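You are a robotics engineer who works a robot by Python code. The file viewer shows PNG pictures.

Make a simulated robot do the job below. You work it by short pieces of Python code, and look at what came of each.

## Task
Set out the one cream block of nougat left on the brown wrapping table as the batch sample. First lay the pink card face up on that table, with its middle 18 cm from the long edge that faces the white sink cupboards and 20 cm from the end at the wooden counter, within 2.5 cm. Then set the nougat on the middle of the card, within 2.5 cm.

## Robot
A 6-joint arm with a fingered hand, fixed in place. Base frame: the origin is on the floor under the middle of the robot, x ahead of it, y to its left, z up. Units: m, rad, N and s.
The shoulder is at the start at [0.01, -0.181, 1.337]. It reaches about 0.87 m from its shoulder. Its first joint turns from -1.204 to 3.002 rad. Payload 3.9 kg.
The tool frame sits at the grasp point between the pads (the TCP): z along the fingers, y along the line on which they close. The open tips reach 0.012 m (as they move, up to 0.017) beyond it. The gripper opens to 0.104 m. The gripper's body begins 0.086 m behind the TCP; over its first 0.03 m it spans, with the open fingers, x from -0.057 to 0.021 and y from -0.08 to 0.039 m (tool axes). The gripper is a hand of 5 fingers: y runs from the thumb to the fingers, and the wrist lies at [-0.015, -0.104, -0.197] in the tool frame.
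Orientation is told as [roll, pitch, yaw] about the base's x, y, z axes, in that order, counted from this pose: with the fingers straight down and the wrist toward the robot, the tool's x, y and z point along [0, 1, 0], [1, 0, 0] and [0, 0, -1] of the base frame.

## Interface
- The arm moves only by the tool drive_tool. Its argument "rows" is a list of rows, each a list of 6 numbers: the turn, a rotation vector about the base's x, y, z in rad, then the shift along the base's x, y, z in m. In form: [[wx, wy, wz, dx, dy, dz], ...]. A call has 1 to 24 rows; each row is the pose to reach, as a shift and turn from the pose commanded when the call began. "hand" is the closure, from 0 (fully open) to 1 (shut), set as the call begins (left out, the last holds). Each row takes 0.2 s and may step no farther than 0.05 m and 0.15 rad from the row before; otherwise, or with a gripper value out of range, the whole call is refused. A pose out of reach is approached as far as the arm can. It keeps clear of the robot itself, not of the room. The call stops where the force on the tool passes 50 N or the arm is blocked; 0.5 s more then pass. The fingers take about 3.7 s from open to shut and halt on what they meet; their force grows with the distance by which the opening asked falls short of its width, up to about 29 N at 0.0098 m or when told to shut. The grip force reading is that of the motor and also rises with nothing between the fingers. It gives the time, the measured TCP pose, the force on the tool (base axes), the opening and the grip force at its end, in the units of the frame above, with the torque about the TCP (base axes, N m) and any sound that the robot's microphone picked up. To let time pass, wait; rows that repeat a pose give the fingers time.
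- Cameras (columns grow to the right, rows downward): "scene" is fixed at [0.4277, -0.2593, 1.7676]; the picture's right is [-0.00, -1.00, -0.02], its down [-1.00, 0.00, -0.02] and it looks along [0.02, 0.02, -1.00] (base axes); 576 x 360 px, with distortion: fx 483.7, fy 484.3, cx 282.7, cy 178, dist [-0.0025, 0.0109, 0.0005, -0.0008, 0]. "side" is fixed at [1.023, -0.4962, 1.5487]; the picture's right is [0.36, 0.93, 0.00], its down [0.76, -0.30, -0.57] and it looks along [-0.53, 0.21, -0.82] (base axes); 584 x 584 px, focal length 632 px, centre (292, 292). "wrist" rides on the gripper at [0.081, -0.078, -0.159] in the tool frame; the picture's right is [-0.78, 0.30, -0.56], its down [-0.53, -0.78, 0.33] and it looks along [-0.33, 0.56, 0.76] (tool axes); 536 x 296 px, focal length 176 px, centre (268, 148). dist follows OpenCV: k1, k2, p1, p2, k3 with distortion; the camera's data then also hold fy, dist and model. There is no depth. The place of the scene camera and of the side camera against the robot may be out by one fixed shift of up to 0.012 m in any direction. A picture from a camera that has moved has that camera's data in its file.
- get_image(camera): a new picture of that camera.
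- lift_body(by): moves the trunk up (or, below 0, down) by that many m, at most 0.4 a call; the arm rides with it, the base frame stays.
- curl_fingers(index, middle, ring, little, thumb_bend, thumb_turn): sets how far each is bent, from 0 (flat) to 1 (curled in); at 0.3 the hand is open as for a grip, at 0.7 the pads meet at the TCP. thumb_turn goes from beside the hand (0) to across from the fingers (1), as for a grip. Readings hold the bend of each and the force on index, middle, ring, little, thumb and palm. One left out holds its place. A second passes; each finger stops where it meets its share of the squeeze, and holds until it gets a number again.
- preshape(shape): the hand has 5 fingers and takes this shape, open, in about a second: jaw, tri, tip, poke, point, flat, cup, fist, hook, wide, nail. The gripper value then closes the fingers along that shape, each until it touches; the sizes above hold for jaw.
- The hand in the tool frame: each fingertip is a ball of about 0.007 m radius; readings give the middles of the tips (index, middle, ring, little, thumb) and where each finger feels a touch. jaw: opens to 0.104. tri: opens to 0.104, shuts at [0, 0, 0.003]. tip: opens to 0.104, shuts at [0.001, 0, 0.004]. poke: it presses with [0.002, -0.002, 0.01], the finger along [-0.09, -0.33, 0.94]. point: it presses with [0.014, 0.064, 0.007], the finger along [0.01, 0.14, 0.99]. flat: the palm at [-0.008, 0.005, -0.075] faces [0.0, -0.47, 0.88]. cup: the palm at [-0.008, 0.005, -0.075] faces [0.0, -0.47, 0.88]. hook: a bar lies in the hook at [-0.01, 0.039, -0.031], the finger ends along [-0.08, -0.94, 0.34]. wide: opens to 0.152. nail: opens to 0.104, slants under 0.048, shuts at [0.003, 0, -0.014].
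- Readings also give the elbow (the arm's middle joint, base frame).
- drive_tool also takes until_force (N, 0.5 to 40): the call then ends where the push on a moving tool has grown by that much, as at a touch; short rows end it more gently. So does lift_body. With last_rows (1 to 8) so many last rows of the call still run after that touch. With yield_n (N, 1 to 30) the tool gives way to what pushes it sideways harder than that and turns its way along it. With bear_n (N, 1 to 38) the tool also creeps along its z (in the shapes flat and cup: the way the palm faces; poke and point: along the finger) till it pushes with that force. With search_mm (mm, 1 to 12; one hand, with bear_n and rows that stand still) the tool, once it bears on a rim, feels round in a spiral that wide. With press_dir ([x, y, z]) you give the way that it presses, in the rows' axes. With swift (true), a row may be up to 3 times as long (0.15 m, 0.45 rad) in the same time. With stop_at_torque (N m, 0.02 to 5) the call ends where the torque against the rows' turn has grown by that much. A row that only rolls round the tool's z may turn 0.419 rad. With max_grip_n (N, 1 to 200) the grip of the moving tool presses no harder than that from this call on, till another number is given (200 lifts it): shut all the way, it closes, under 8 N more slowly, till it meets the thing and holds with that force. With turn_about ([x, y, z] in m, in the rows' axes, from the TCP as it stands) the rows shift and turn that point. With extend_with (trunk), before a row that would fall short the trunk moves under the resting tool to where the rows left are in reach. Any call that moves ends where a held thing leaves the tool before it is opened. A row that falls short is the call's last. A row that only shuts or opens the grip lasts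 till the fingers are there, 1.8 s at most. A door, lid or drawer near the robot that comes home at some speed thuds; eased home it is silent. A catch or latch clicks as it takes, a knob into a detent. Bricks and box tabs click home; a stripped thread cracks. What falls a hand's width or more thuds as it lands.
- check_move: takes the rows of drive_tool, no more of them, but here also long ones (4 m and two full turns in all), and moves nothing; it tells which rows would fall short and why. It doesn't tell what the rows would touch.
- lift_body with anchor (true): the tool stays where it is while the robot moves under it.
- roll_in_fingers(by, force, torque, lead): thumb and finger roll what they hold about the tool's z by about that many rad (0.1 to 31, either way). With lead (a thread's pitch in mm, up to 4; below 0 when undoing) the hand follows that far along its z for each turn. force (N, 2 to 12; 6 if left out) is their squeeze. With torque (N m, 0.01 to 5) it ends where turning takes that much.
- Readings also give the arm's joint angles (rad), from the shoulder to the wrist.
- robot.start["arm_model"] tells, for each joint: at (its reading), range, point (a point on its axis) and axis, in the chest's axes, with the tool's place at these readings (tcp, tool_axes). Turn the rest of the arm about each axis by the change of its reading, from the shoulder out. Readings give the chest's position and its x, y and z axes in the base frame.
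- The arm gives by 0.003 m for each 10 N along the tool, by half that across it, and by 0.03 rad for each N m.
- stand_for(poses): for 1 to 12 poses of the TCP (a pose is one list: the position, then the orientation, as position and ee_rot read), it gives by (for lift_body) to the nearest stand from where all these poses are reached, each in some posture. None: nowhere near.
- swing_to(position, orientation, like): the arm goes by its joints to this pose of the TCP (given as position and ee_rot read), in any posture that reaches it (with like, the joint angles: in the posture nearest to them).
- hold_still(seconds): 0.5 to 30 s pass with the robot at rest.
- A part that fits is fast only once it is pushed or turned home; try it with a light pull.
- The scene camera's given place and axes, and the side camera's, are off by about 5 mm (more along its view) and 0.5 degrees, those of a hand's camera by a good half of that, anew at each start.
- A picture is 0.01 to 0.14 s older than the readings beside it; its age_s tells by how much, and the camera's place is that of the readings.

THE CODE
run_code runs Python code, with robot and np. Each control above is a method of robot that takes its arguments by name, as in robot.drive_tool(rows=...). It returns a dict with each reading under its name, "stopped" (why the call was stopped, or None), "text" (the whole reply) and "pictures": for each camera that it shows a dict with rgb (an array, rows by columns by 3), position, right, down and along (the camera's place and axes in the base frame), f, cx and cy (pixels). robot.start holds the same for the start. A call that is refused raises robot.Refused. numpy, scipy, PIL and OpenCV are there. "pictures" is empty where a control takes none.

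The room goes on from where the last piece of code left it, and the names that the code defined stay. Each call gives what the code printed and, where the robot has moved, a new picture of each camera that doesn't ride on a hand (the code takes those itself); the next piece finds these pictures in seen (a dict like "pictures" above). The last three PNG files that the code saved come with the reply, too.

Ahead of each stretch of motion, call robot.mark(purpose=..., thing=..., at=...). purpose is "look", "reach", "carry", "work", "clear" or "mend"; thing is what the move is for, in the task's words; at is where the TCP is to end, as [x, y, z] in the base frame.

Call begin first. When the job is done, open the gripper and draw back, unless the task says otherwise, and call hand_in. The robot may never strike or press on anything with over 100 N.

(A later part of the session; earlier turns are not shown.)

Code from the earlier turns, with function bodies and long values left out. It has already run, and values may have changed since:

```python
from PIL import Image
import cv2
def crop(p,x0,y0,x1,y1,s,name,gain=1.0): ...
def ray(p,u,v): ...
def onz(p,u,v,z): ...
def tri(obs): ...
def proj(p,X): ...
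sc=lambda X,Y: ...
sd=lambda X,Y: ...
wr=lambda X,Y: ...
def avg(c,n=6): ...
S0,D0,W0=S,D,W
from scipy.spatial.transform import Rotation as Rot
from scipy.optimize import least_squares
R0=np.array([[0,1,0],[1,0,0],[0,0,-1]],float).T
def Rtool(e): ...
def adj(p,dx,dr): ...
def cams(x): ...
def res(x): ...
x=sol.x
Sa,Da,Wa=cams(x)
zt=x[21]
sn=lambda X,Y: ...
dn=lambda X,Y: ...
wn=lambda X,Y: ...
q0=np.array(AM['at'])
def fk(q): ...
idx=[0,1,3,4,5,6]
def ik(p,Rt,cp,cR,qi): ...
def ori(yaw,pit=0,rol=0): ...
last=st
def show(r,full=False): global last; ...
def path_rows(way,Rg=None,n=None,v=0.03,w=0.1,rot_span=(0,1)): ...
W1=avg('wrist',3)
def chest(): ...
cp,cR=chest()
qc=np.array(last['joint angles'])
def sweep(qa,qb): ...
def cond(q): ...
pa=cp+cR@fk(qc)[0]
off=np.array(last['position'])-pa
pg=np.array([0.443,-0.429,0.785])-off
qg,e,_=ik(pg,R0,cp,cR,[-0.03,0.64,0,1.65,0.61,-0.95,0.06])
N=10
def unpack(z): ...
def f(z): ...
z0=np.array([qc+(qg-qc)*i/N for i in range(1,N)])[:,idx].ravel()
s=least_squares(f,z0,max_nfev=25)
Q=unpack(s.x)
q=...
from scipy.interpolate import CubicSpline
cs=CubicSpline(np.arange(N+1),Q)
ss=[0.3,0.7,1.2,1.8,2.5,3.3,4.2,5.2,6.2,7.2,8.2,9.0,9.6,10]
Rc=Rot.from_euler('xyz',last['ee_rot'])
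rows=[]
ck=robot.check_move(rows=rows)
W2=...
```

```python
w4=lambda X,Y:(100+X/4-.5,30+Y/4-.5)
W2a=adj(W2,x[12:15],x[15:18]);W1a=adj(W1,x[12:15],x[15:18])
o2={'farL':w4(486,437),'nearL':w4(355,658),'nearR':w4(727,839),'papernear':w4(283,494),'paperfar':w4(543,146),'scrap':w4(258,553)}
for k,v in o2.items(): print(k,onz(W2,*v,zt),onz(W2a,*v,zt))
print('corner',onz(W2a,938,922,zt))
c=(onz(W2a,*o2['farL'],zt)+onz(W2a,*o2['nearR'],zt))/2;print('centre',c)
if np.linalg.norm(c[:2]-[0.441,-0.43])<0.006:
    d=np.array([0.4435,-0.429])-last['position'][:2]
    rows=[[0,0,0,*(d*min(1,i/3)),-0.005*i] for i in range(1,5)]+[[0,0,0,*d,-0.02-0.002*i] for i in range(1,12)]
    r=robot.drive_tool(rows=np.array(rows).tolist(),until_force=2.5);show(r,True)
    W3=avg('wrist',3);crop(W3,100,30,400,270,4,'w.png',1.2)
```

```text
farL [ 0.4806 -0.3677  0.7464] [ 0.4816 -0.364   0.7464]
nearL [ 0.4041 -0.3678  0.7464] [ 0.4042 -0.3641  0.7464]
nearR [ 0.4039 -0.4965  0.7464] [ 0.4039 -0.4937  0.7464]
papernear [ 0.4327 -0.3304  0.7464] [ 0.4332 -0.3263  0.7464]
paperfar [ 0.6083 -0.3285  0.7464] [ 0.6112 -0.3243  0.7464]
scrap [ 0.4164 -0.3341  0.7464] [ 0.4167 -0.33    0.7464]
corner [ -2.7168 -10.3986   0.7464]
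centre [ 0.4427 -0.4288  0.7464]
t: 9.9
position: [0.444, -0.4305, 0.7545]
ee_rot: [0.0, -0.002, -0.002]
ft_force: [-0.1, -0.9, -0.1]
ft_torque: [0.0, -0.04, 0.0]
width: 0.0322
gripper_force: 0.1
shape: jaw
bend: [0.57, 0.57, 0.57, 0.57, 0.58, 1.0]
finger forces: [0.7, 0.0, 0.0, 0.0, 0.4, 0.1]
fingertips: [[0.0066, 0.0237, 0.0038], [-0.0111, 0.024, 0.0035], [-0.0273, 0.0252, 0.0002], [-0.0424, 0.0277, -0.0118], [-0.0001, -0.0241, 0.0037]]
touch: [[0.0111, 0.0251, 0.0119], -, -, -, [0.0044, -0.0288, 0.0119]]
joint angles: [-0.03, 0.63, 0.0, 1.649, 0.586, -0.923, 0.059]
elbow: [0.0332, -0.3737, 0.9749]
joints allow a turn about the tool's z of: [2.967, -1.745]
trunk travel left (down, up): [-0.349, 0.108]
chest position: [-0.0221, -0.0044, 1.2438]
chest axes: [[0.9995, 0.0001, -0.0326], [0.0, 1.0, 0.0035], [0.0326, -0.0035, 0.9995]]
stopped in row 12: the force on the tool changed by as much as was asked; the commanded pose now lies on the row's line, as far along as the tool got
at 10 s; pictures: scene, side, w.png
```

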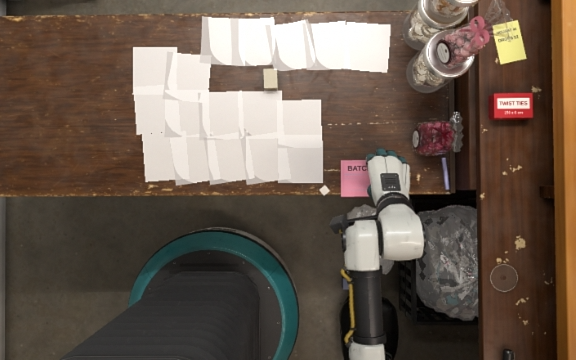

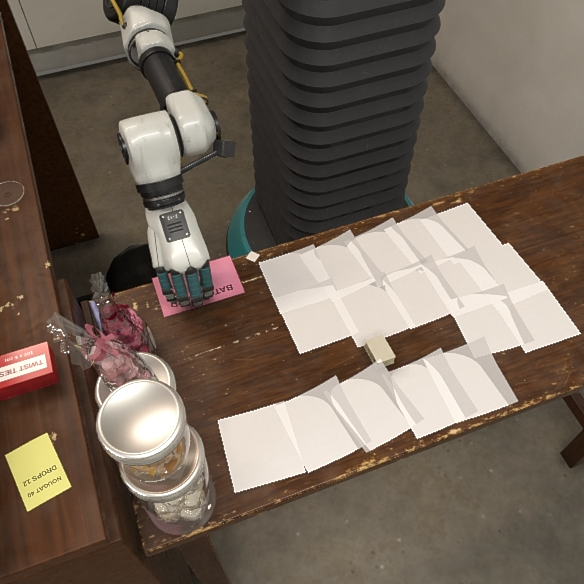

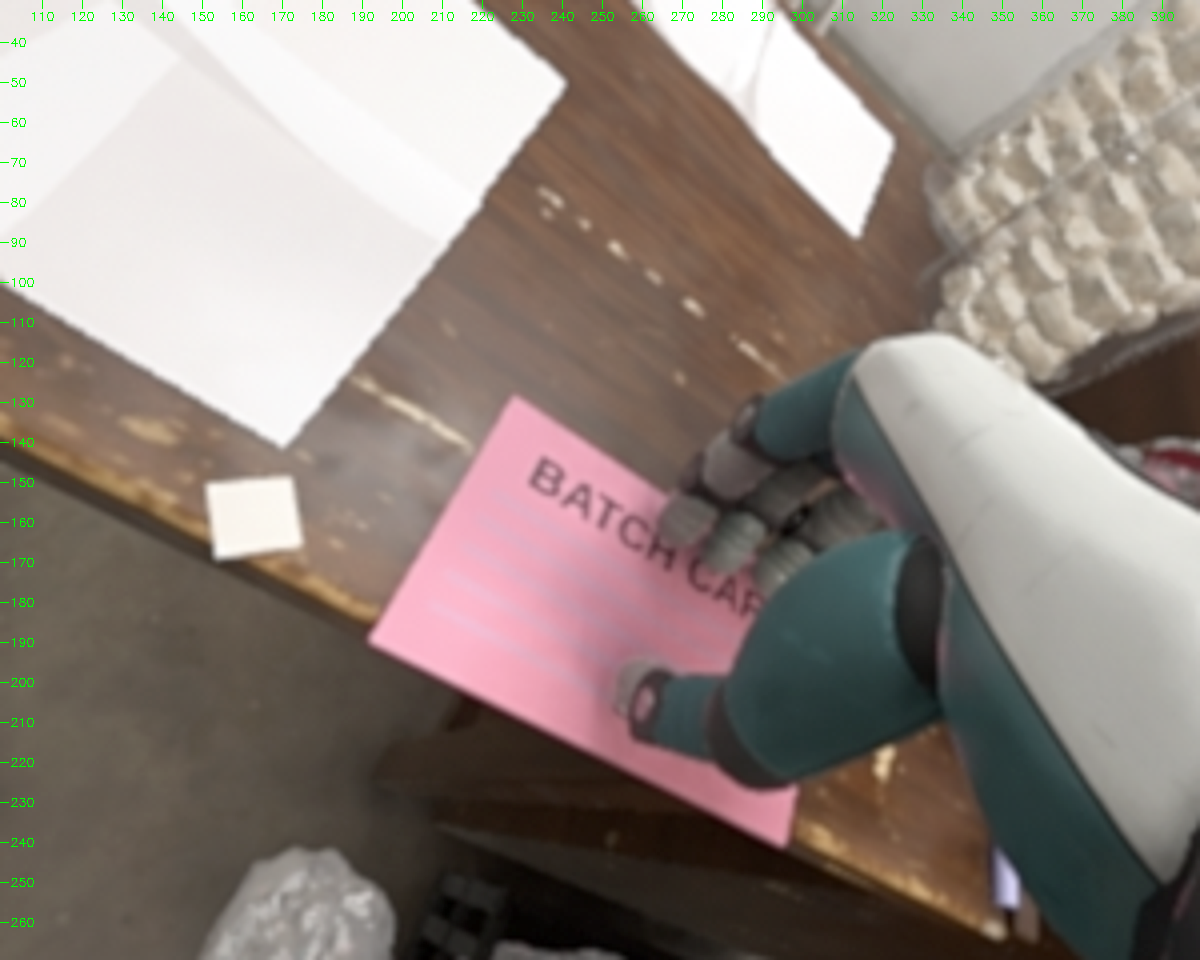

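```python
robot.mark(purpose='carry',thing='pink card',at=[0.590,-0.3975,0.754])
d=np.array([0.146,0.033,0]);n=21
rows=[[0]*6]*3+[[0,0,0,*(d*(3*(i/n)**2-2*(i/n)**3))] for i in range(1,n+1)]
rows=np.array(rows,float).tolist()
ck=robot.check_move(rows=rows);print(ck['text'])
if 'every row' in ck['text']:
    r=robot.drive_tool(rows=rows,bear_n=4);show(r,True)
    W4=avg('wrist',3);crop(W4,0,0,400,296,4,'w.png',1.0)
```

```text
every row is in reach
fingertips at the last pose, as now bent (base frame): [[0.613, -0.391, 0.751], [0.613, -0.408, 0.751], [0.613, -0.424, 0.755], [0.616, -0.439, 0.767], [0.565, -0.397, 0.752]]
t: 15.3
position: [0.5893, -0.3965, 0.7505]
ee_rot: [-0.001, 0.007, 0.0]
ft_force: [0.5, 0.0, 2.7]
ft_torque: [0.04, -0.01, -0.03]
width: 0.0346
gripper_force: 3.4
shape: jaw
bend: [0.59, 0.58, 0.57, 0.57, 0.57, 1.0]
finger forces: [1.6, 0.6, 0.0, 0.1, 0.7, 0.1]
fingertips: [[0.0061, 0.0234, 0.0026], [-0.0108, 0.0227, 0.0029], [-0.0273, 0.0252, 0.0002], [-0.0424, 0.0277, -0.0118], [-0.0001, -0.0232, 0.0015]]
touch: [[0.0106, 0.0231, 0.0105], [-0.0075, 0.0211, 0.0114], -, -, [0.0032, -0.0262, 0.0119]]
joint angles: [0.545, 0.333, 0.0, 1.037, 0.408, -0.941, -0.208]
elbow: [0.1997, -0.2873, 0.9875]
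joints allow a turn about the tool's z of: [1.571, -0.524]
trunk travel left (down, up): [-0.349, 0.108]
chest position: [-0.0208, -0.003, 1.2445]
chest axes: [[0.9995, 0.0001, -0.0329], [0.0, 1.0, 0.0027], [0.0329, -0.0027, 0.9995]]
at 15 s; pictures: scene, side, w.png
```

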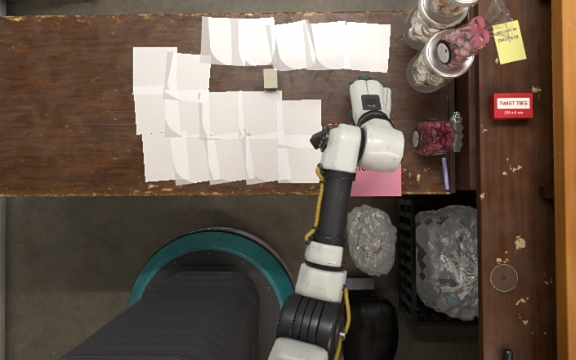

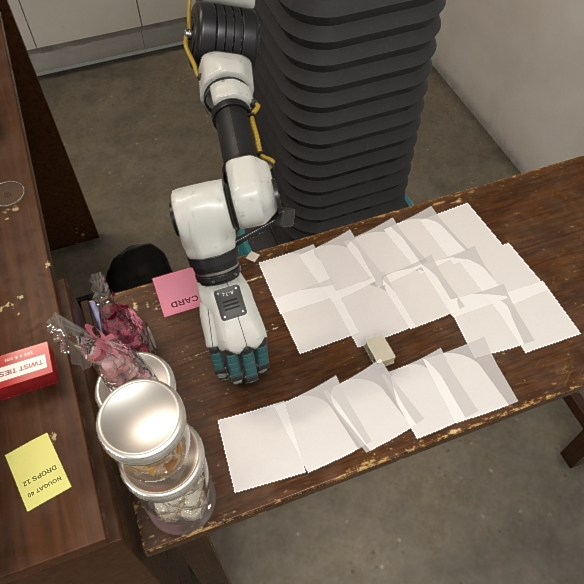

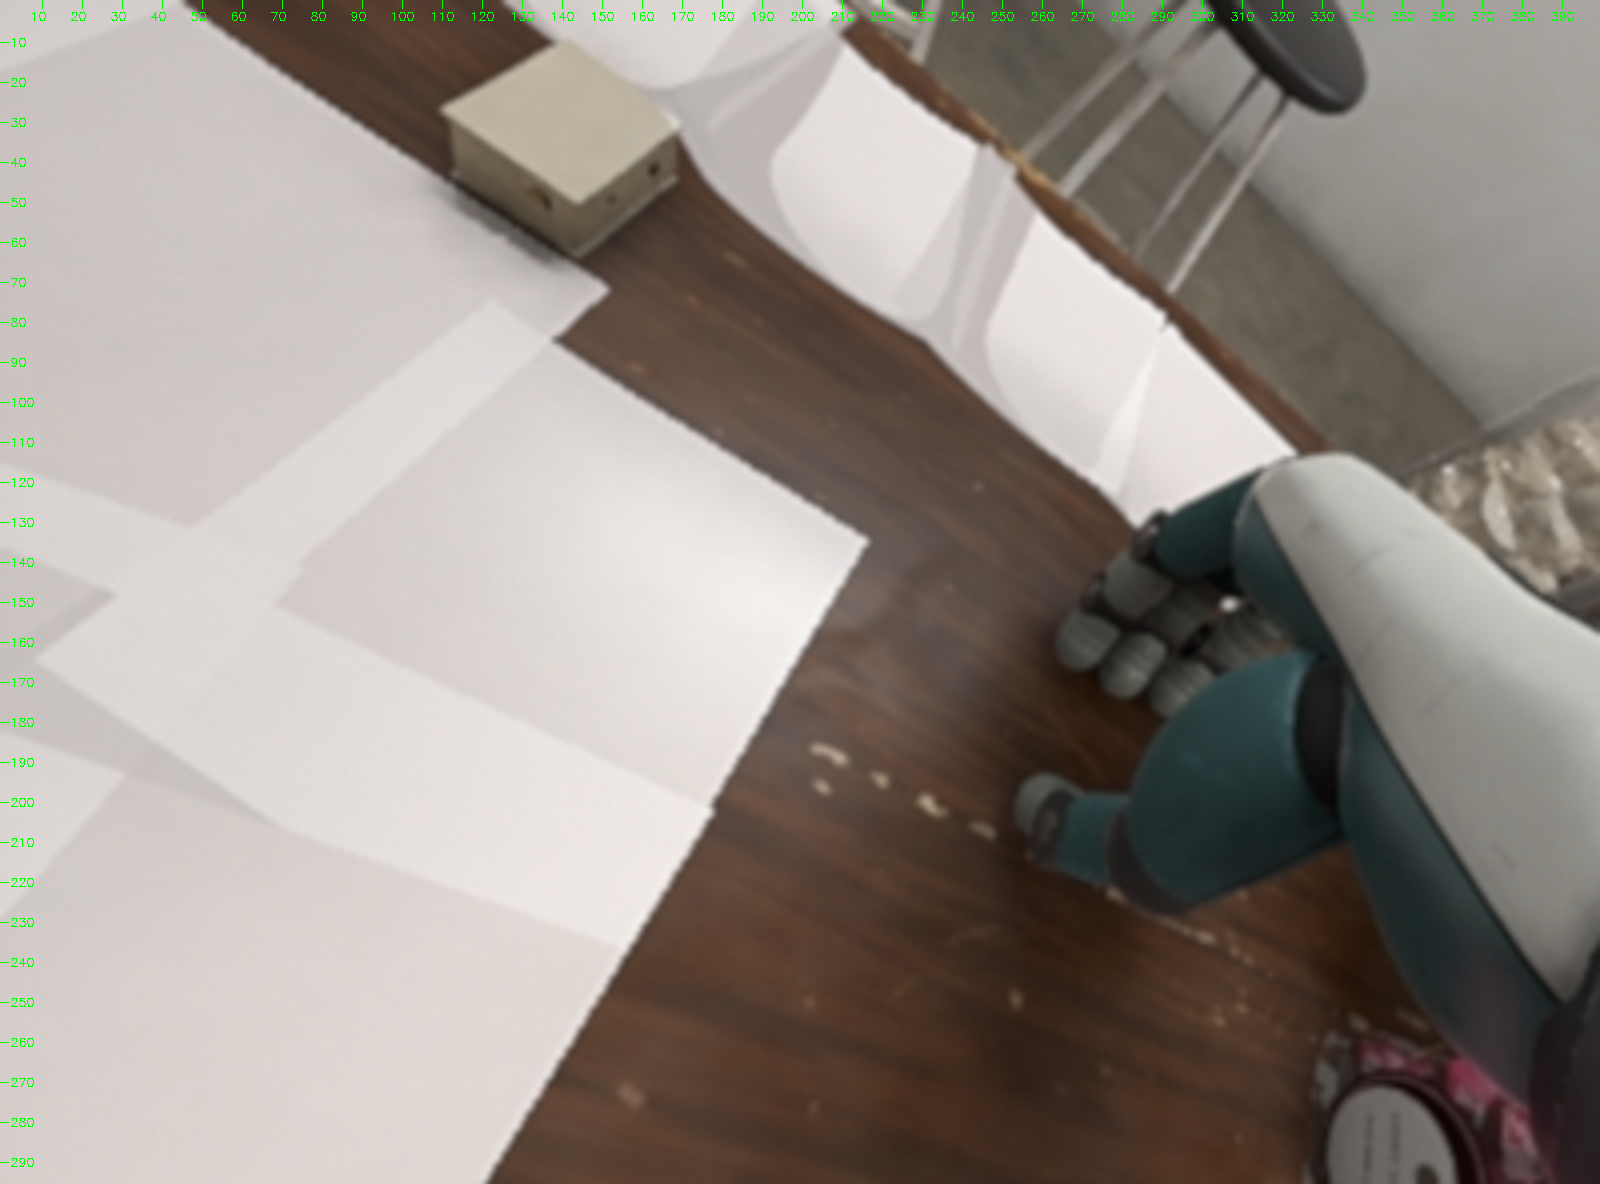

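```python
S4,D4=avg('scene'),avg('side')
def pair(a,b,box,s,name):
    crop(a,*box,s,'t1.png',1.3);crop(b,*box,s,'t2.png',1.3)
    Image.fromarray(np.vstack([np.array(Image.open('t1.png')),np.array(Image.open('t2.png'))])).save(name)
pair(S0,S4,(325,150,420,205),12,'a.png');pair(D0,D4,(140,245,260,325),9,'b.png')
import os;os.remove('t1.png');os.remove('t2.png')
crop(W3,170,110,320,260,8,'c.png',1.2)
print(S0['rgb'][192:200,365:395,0].mean(1),S4['rgb'][192:200,365:395,0].mean(1))
print(S0['rgb'][178:190,397:405,0].mean(0),S4['rgb'][178:190,397:405,0].mean(0))
```

```text
[222.1333 223.6    224.4    220.2667 130.7     51.      37.1667  36.7667] [194.9    195.7    195.8667 190.7333  85.4     38.1667  36.4333  35.9   ]
[225.9167 228.75   229.1667 225.5    154.5833  96.4167  89.25    88.1667] [213.25   216.3333 216.75   212.25   129.      87.9167  85.      83.6667]
at 15 s; pictures: a.png, b.png, c.png
```

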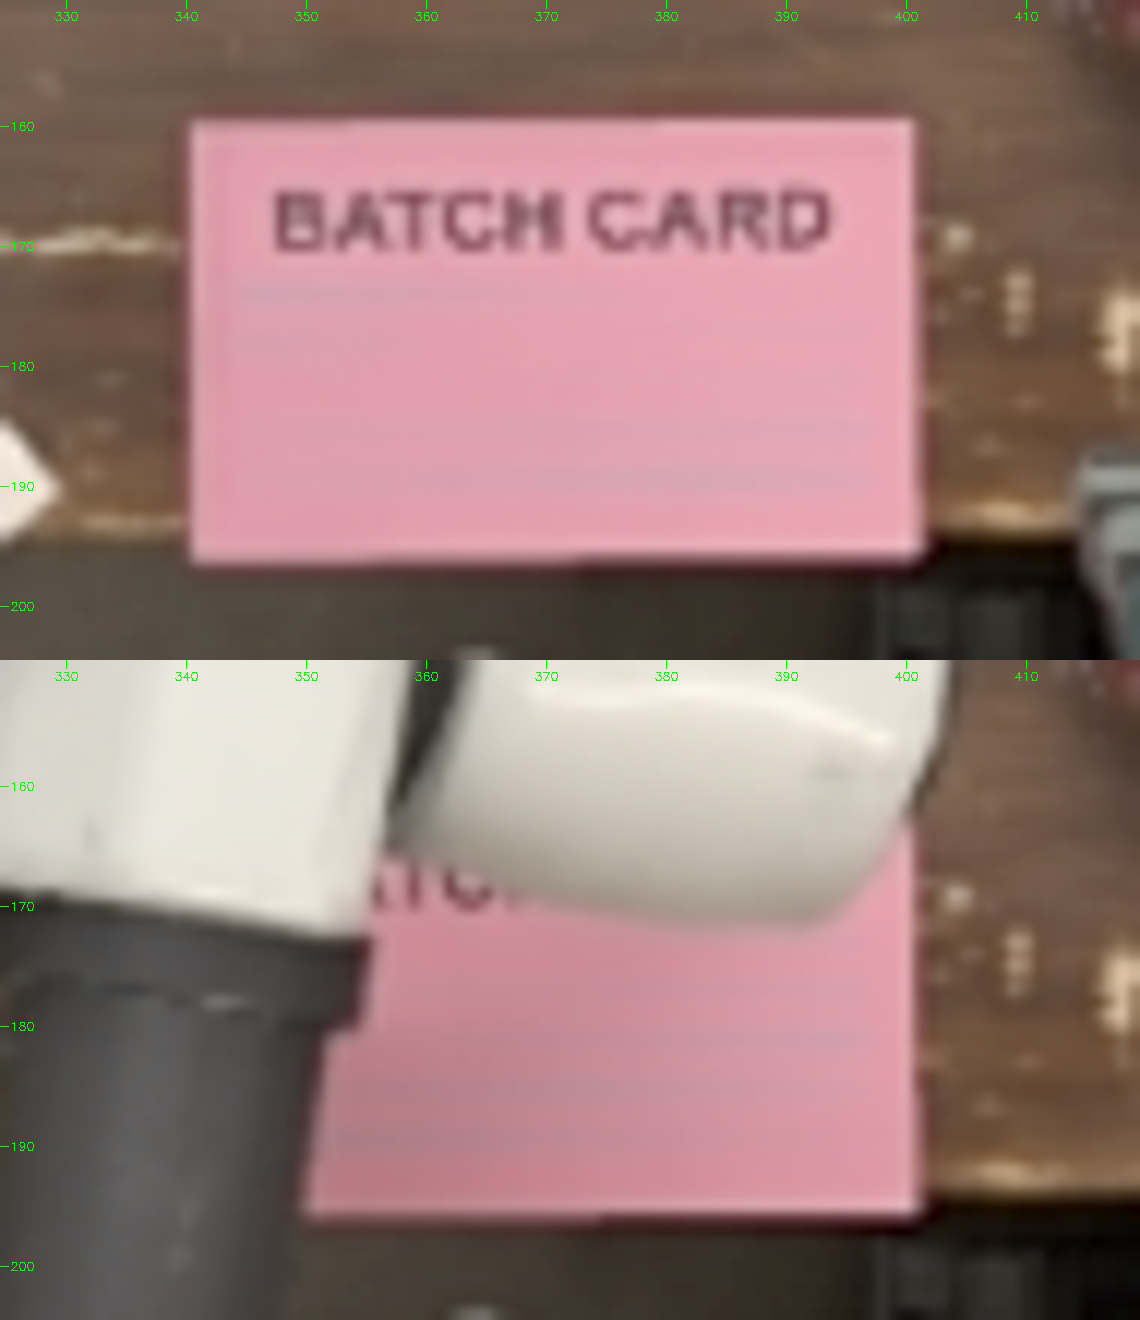

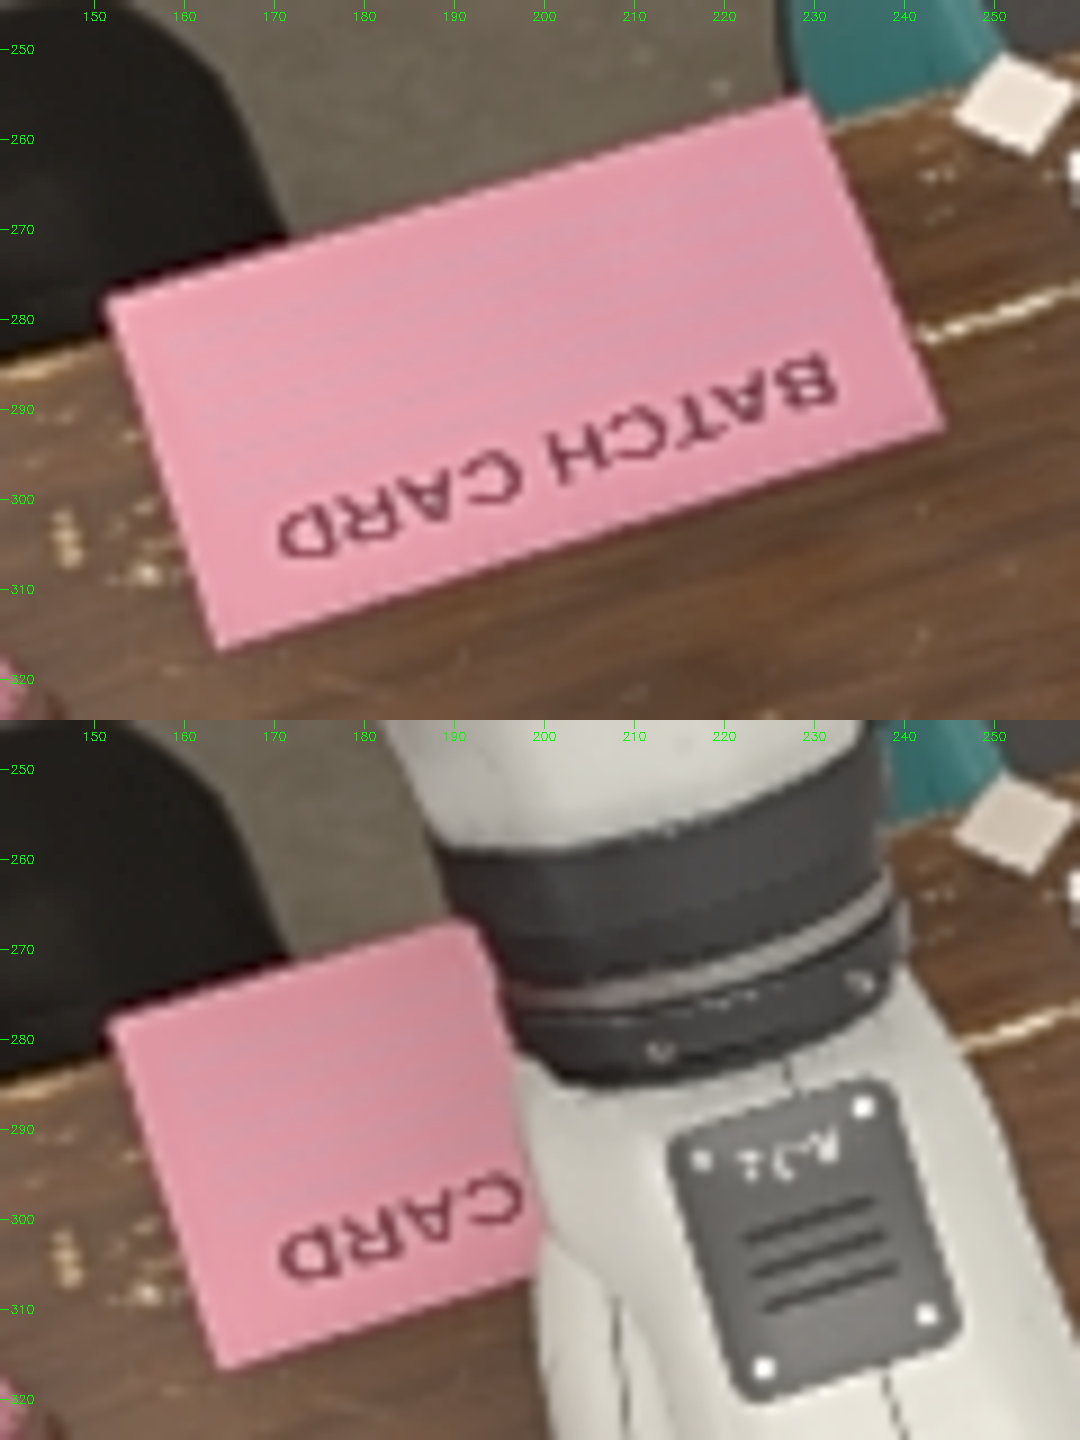

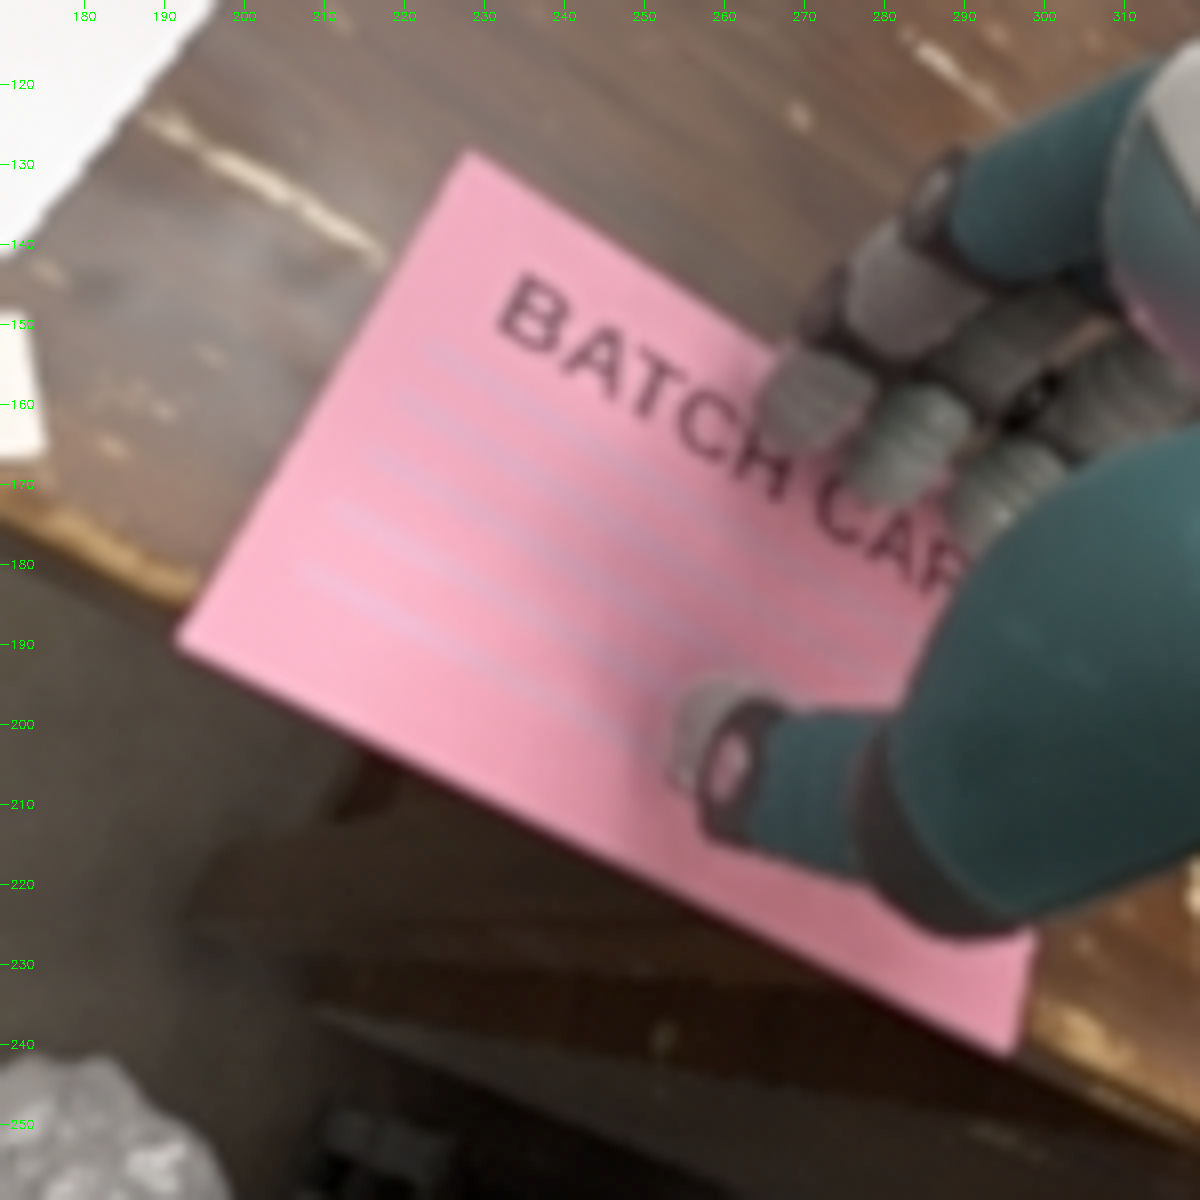

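```python
cp,cR=chest();q=np.array(last['joint angles'])
for p in [[0.5,-0.39,0.78],[0.42,-0.41,0.78],[0.345,-0.418,0.775],[0.345,-0.418,0.73],[0.49,-0.385,0.73]]:
    q,e,ps=ik(np.array(p),R0,cp,cR,q);print(p,q.round(2),round(e,4),round(cond(q),3),ps[3].round(2))
rows=path_rows([[0.589,-0.3965,0.80],[0.50,-0.405,0.795],[0.345,-0.418,0.772]],ori(0),n=14)
ck=robot.check_move(rows=rows);print(ck['text'])
if 'every row' in ck['text']:
    robot.mark(purpose='mend',thing='pink card',at=[0.345,-0.418,0.733])
    r=robot.drive_tool(rows=rows);show(r)
    if not r['stopped']:
        r=robot.preshape(shape='flat');show(r,True)
        W5=avg('wrist',3);crop(W5,100,30,400,270,4,'w.png',1.2)
```

```text
[0.5, -0.39, 0.78] [ 0.18  0.48  0.    1.58  0.47 -1.08  0.  ] 0.0 -0.092 [ 0.09 -0.33  0.96]
[0.42, -0.41, 0.78] [-0.15  0.7   0.    1.82  0.57 -0.94  0.2 ] 0.0 -0.08 [ 0.   -0.39  0.99]
[0.345, -0.418, 0.775] [-0.54  0.96  0.    1.96  0.49 -0.65  0.53] 0.0 -0.051 [-0.06 -0.45  1.07]
[0.345, -0.418, 0.73] [-0.42  0.76  0.    1.83  0.52 -0.68  0.29] 0.0 -0.069 [-0.06 -0.41  1.02]
[0.49, -0.385, 0.73] [ 0.15  0.42  0.    1.47  0.45 -0.95 -0.05] 0.0 -0.086 [ 0.08 -0.31  0.95]
every row is in reach
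fingertips at the last pose, as now bent (base frame): [[0.367, -0.412, 0.769], [0.367, -0.429, 0.769], [0.368, -0.445, 0.772], [0.371, -0.46, 0.784], [0.321, -0.418, 0.77]]
{'stopped': 'stopped in row 2: the held thing left the tool; the commanded pose is now the measured one', 't': 16.0, 'position': [0.5861, -0.3963, 0.762], 'ee_rot': [-0.001, 0.002, 0.001], 'ft_force': [0.2, -0.2, -0.5], 'width': 0.0327, 'gripper_force': 0.0, 'finger forces': [0.0, 0.1, 0.0, 0.0, 0.0, 0.0]}
at 16 s; pictures: scene, side
```

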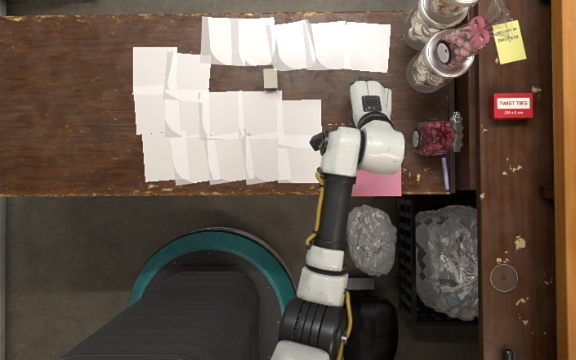

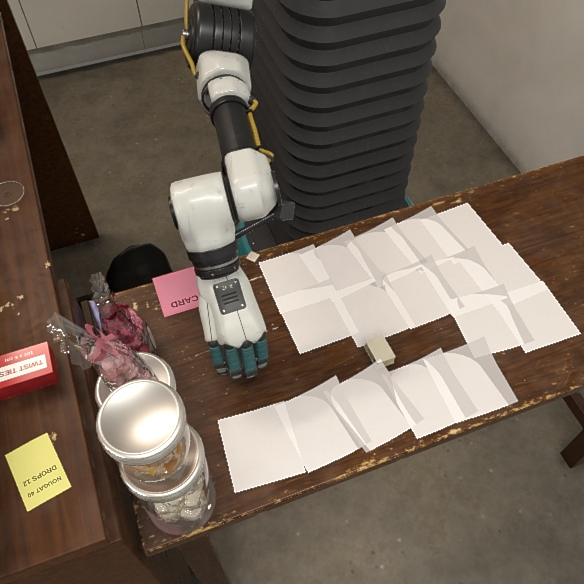

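```python
rows=path_rows([[0.55,-0.40,0.795],[0.46,-0.408,0.785],[0.345,-0.418,0.77]],ori(0),n=13)
ck=robot.check_move(rows=rows);print(ck['text'])
if 'every row' in ck['text']:
    r=robot.drive_tool(rows=rows,hand=0);show(r)
    if not r['stopped']:
        r=robot.preshape(shape='flat');show(r,True)
        W5=avg('wrist',3);crop(W5,100,30,400,270,4,'w.png',1.2)
```

```text
every row is in reach
fingertips at the last pose, as now bent (base frame): [[0.368, -0.412, 0.767], [0.368, -0.429, 0.767], [0.368, -0.445, 0.771], [0.371, -0.46, 0.783], [0.32, -0.418, 0.768]]
{'stopped': None, 't': 19.0, 'position': [0.343, -0.4179, 0.7712], 'ee_rot': [-0.002, -0.002, 0.0], 'ft_force': [0.6, -0.3, 1.1], 'width': 0.0979, 'gripper_force': 0.0, 'finger forces': [0.1, 0.0, 0.0, 0.0, 0.1, 0.0]}
t: 19.9
position: [0.343, -0.418, 0.7711]
ee_rot: [-0.002, 0.0, -0.001]
ft_force: [1.3, -0.3, 0.0]
ft_torque: [-0.02, 0.01, 0.0]
width: 0.096
gripper_force: 0.1
shape: flat
bend: [0.02, 0.04, 0.03, 0.04, 0.34, 0.19]
finger forces: [0.1, 0.0, 0.0, 0.0, 0.1, 0.0]
fingertips: [[0.0116, 0.0942, -0.022], [-0.0112, 0.1, -0.0136], [-0.0318, 0.0955, -0.0204], [-0.0534, 0.0712, -0.0325], [0.0485, 0.0514, -0.0437]]
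joint angles: [-0.525, 0.929, 0.0, 1.965, 0.471, -0.681, 0.515]
elbow: [-0.0603, -0.4461, 1.0589]
trunk travel left (down, up): [-0.349, 0.108]
chest position: [-0.0229, -0.0047, 1.2451]
chest axes: [[0.9995, 0.0001, -0.0318], [0.0, 1.0, 0.0037], [0.0318, -0.0037, 0.9995]]
at 20 s; pictures: scene, side, w.png
```

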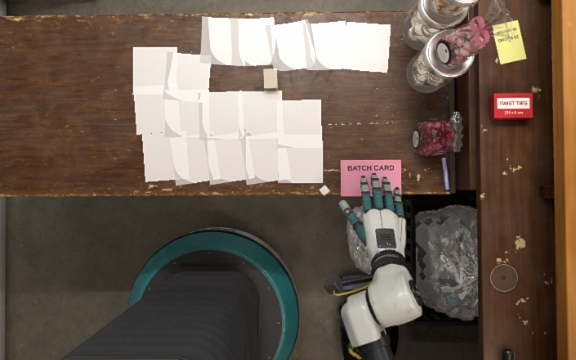

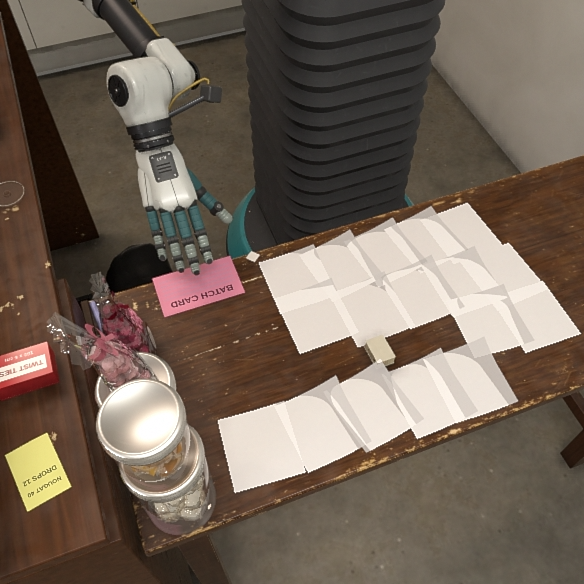

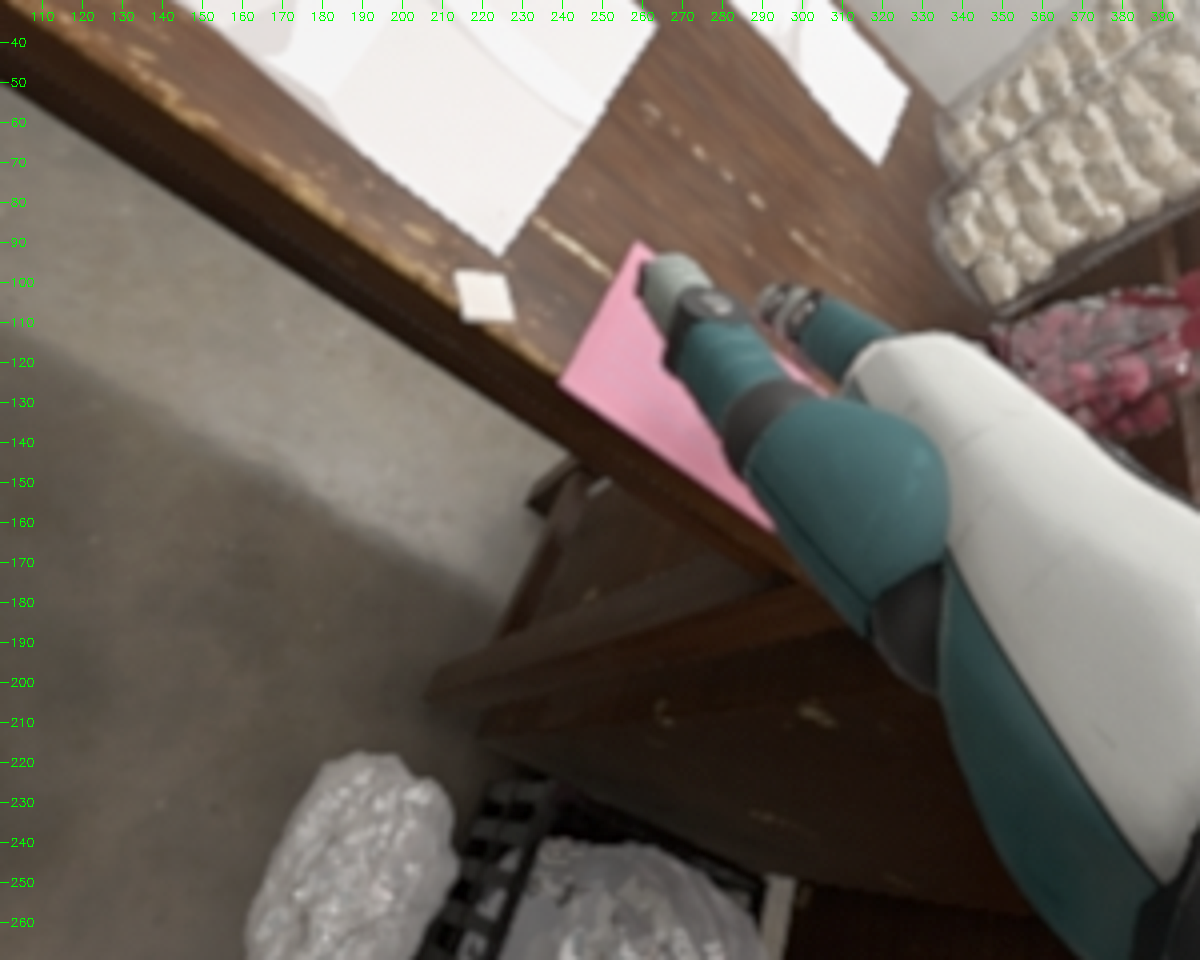

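```python
robot.mark(purpose='reach',thing='pink card',at=[0.346,-0.419,0.734])
r=robot.curl_fingers(index=0.07,middle=0.015,ring=0.06);show(r);print(r['bend'],r['fingertips'])
T=np.array(r['position'])+np.array(r['fingertips'])@Rtool(r['ee_rot']).T;print(T)
if np.ptp(T[:3,2])<0.004:
    d=np.array([0.441,-0.429])-T[:3,:2].mean(0);h=T[:3,2].min()-0.007-0.7435
    print(d,h)
    n=int(np.ceil((h-0.004)/0.005))
    rows=[[0,0,0,*(d*min(1,i/3)),-(h-0.004)*i/n] for i in range(1,n+1)]+[[0,0,0,*d,-(h-0.004)-0.002*i] for i in range(1,10)]
    r=robot.drive_tool(rows=np.array(rows).tolist(),until_force=3);show(r,True)
```

```text
{'stopped': None, 't': 20.9, 'position': [0.3429, -0.4181, 0.771], 'ee_rot': [-0.002, 0.0, -0.001], 'ft_force': [0.7, -0.1, -1.1], 'width': 0.0387, 'gripper_force': 0.1, 'finger forces': [0.1, 0.0, 0.0, 0.0, 0.0, 0.0]}
[0.06, 0.01, 0.06, 0.03, 0.7, 0.0] [[0.01, 0.0891, -0.0155], [-0.0099, 0.1046, -0.0179], [-0.0317, 0.091, -0.0176], [-0.0536, 0.0726, -0.0329], [0.0401, 0.0567, -0.0463]]
[[ 0.432  -0.4082  0.7865]
 [ 0.4475 -0.4281  0.7889]
 [ 0.4339 -0.4499  0.7887]
 [ 0.4154 -0.4717  0.804 ]
 [ 0.3996 -0.378   0.8172]]
[ 0.0032 -0.0003] 0.03597996901334366
t: 24.3
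position: [0.3474, -0.4183, 0.7315]
ee_rot: [-0.002, -0.011, 0.0]
ft_force: [0.6, 0.4, 2.9]
ft_torque: [-0.03, -0.23, 0.01]
width: 0.0388
gripper_force: 1.1
shape: fingers
bend: [0.04, 0.01, 0.06, 0.03, 0.7, 0.0]
finger forces: [0.0, 0.7, 1.7, 0.1, 0.0, 0.0]
fingertips: [[0.0102, 0.0915, -0.0175], [-0.0101, 0.1035, -0.0177], [-0.0306, 0.091, -0.0162], [-0.0536, 0.0726, -0.0329], [0.0401, 0.0567, -0.0463]]
touch: [-, [-0.0097, 0.1041, -0.0102], [-0.0313, 0.0902, -0.0111], -, -]
joint angles: [-0.415, 0.745, 0.0, 1.843, 0.49, -0.691, 0.297]
elbow: [-0.0608, -0.4044, 1.0144]
joints allow a turn about the tool's z of: [2.443, -2.094]
trunk travel left (down, up): [-0.349, 0.108]
chest position: [-0.0231, -0.0043, 1.2451]
chest axes: [[0.9995, 0.0001, -0.0316], [0.0, 1.0, 0.0034], [0.0316, -0.0034, 0.9995]]
stopped in row 14: the force on the tool changed by as much as was asked; the commanded pose now lies on the row's line, as far along as the tool got
at 24 s; pictures: scene, side
```

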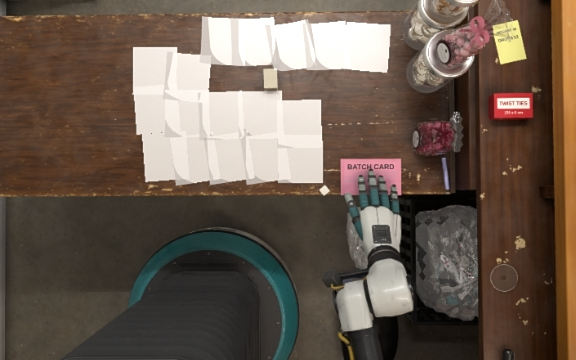

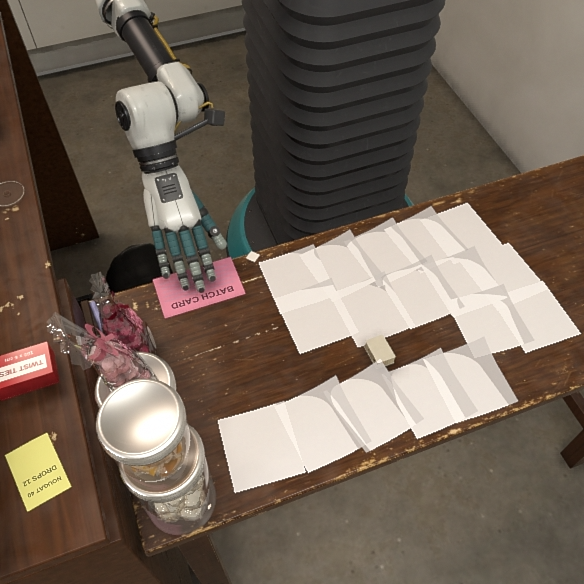

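```python
def card(cam,pa_,z=zt):
    p=avg(cam,3);a=p['rgb'].astype(np.float32);s=4
    a=cv2.resize(a,None,fx=s,fy=s,interpolation=cv2.INTER_CUBIC)
    m=((a[...,0]>140)&(a[...,0]-a[...,1]>45)&(a[...,2]-a[...,1]>3)&(a[...,1]>75)).astype(np.uint8)
    v,u=np.nonzero(m);u=(u+.5)/s-.5;v=(v+.5)/s-.5
    dd=np.outer((u-pa_['cx'])/pa_['f'],pa_['right'])+np.outer((v-pa_['cy'])/pa_.get('fy',pa_['f']),pa_['down'])+pa_['along']
    X=pa_['position']+dd*((z-pa_['position'][2])/dd[:,2])[:,None]
    k=(X[:,0]>0.38)&(X[:,0]<0.66)&(X[:,1]>-0.502)&(X[:,1]<-0.29)
    (cx,cy),(w,h),an=cv2.minAreaRect((X[k,:2]*1000).astype(np.float32))
    if w>h: w,h=h,w;an-=90
    an=(an+90)%180-90
    return np.array([cx/1000,cy/1000,w/1000,h/1000,an])
c0=card('scene',Sa);print(c0,card('side',Da))
robot.mark(purpose='carry',thing='pink card',at=[0.491,-0.386,0.731])
d=np.r_[np.array([0.587,-0.397])-c0[:2],0];d*=0.03/np.linalg.norm(d);n=7
rows=[[0,0,0,*(d*(3*(i/n)**2-2*(i/n)**3))] for i in range(1,n+1)]
r=robot.drive_tool(rows=np.array(rows,float).tolist(),bear_n=4,press_dir=[0,0,-1]);show(r,True)
print(card('scene',Sa),card('side',Da))
```

```text
[ 0.4442 -0.4292  0.0758  0.1258 -0.3217] [ 0.4438 -0.4294  0.0768  0.1274 -0.2844]
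t: 26.3
position: [0.3751, -0.4111, 0.7287]
ee_rot: [0.0, -0.013, 0.0]
ft_force: [-2.5, 0.4, 2.3]
ft_torque: [0.01, -0.19, 0.04]
width: 0.0391
gripper_force: 0.5
shape: fingers
bend: [0.04, 0.0, 0.05, 0.02, 0.7, 0.0]
finger forces: [1.8, 0.2, 0.2, 0.0, 0.1, 0.0]
fingertips: [[0.0105, 0.0892, -0.018], [-0.0104, 0.1039, -0.0188], [-0.0312, 0.0928, -0.0194], [-0.055, 0.074, -0.0345], [0.0401, 0.0567, -0.0463]]
touch: [[0.011, 0.0896, -0.0125], -, -, -, -]
joint angles: [-0.293, 0.665, 0.0, 1.791, 0.508, -0.771, 0.197]
elbow: [-0.0363, -0.3846, 0.9875]
joints allow a turn about the tool's z of: [2.618, -2.094]
trunk travel left (down, up): [-0.349, 0.108]
chest position: [-0.0224, -0.0039, 1.2436]
chest axes: [[0.9995, 0.0002, -0.0317], [-0.0001, 1.0, 0.0032], [0.0317, -0.0032, 0.9995]]
[ 0.4702 -0.4229  0.0753  0.1266 -0.5216] [ 0.4695 -0.4229  0.0767  0.1272 -0.5349]
at 26 s; pictures: scene, side
```

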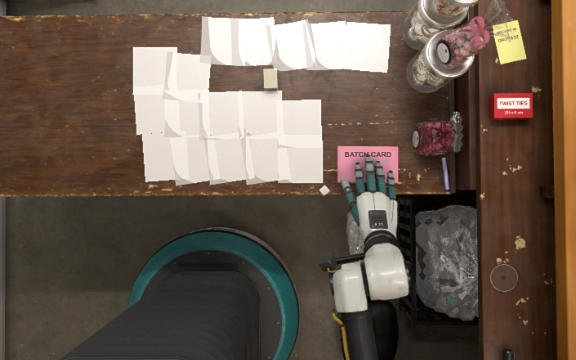

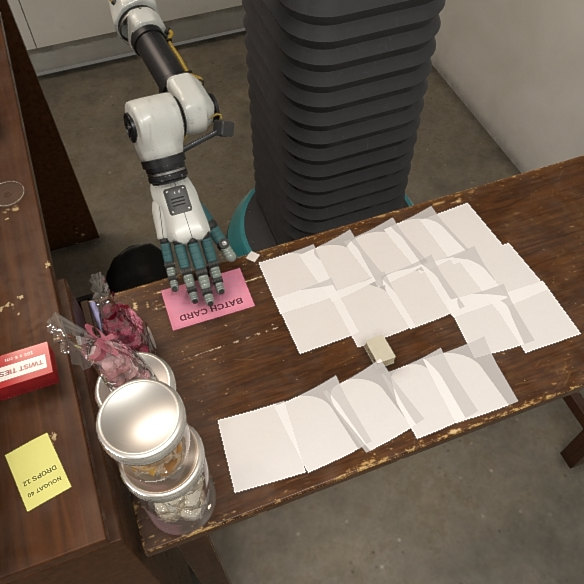

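```python
c0=card('scene',Sa)
d=np.r_[np.array([0.588,-0.3965])-c0[:2],0];n=20
rows=[[0,0,0,*(d*(3*(i/n)**2-2*(i/n)**3))] for i in range(1,n+1)]
rows=np.array(rows,float).tolist()
ck=robot.check_move(rows=rows);print(ck['text'])
if 'every row' in ck['text']:
    robot.mark(purpose='carry',thing='pink card',at=(np.array(last['position'])+d).round(4).tolist())
    r=robot.drive_tool(rows=rows,bear_n=3,press_dir=[0,0,-1]);show(r,True)
    print(card('scene',Sa),card('side',Da))
    W6=avg('wrist',3);crop(W6,0,0,400,296,4,'w.png',1.0)
```

```text
every row is in reach
fingertips at the last pose, as now bent (base frame): [[0.585, -0.375, 0.746], [0.599, -0.396, 0.747], [0.585, -0.416, 0.747], [0.567, -0.44, 0.763], [0.55, -0.345, 0.774]]
t: 30.9
position: [0.4926, -0.3853, 0.7275]
ee_rot: [-0.003, -0.005, -0.004]
ft_force: [0.4, 0.5, 0.3]
ft_torque: [-0.03, -0.05, -0.02]
width: 0.0385
gripper_force: 0.3
shape: fingers
bend: [0.02, 0.0, 0.03, 0.0, 0.7, 0.0]
finger forces: [0.4, 0.0, 0.1, 0.0, 0.0, 0.0]
fingertips: [[0.0125, 0.0921, -0.0198], [-0.0108, 0.1083, -0.0229], [-0.031, 0.0945, -0.0201], [-0.0548, 0.0749, -0.0349], [0.0401, 0.0567, -0.0463]]
touch: [[0.0125, 0.0925, -0.0138], -, -, -, -]
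joint angles: [0.159, 0.403, 0.0, 1.47, 0.422, -0.953, -0.045]
elbow: [0.0849, -0.3081, 0.9465]
joints allow a turn about the tool's z of: [2.269, -1.396]
trunk travel left (down, up): [-0.349, 0.108]
chest position: [-0.02, -0.0028, 1.2447]
chest axes: [[0.9995, 0.0001, -0.0328], [0.0, 1.0, 0.0031], [0.0328, -0.0031, 0.9995]]
[ 0.5844 -0.3968  0.0758  0.1279  3.5752] [ 0.5835 -0.3978  0.0765  0.1276  4.2965]
at 31 s; pictures: scene, side, w.png
```

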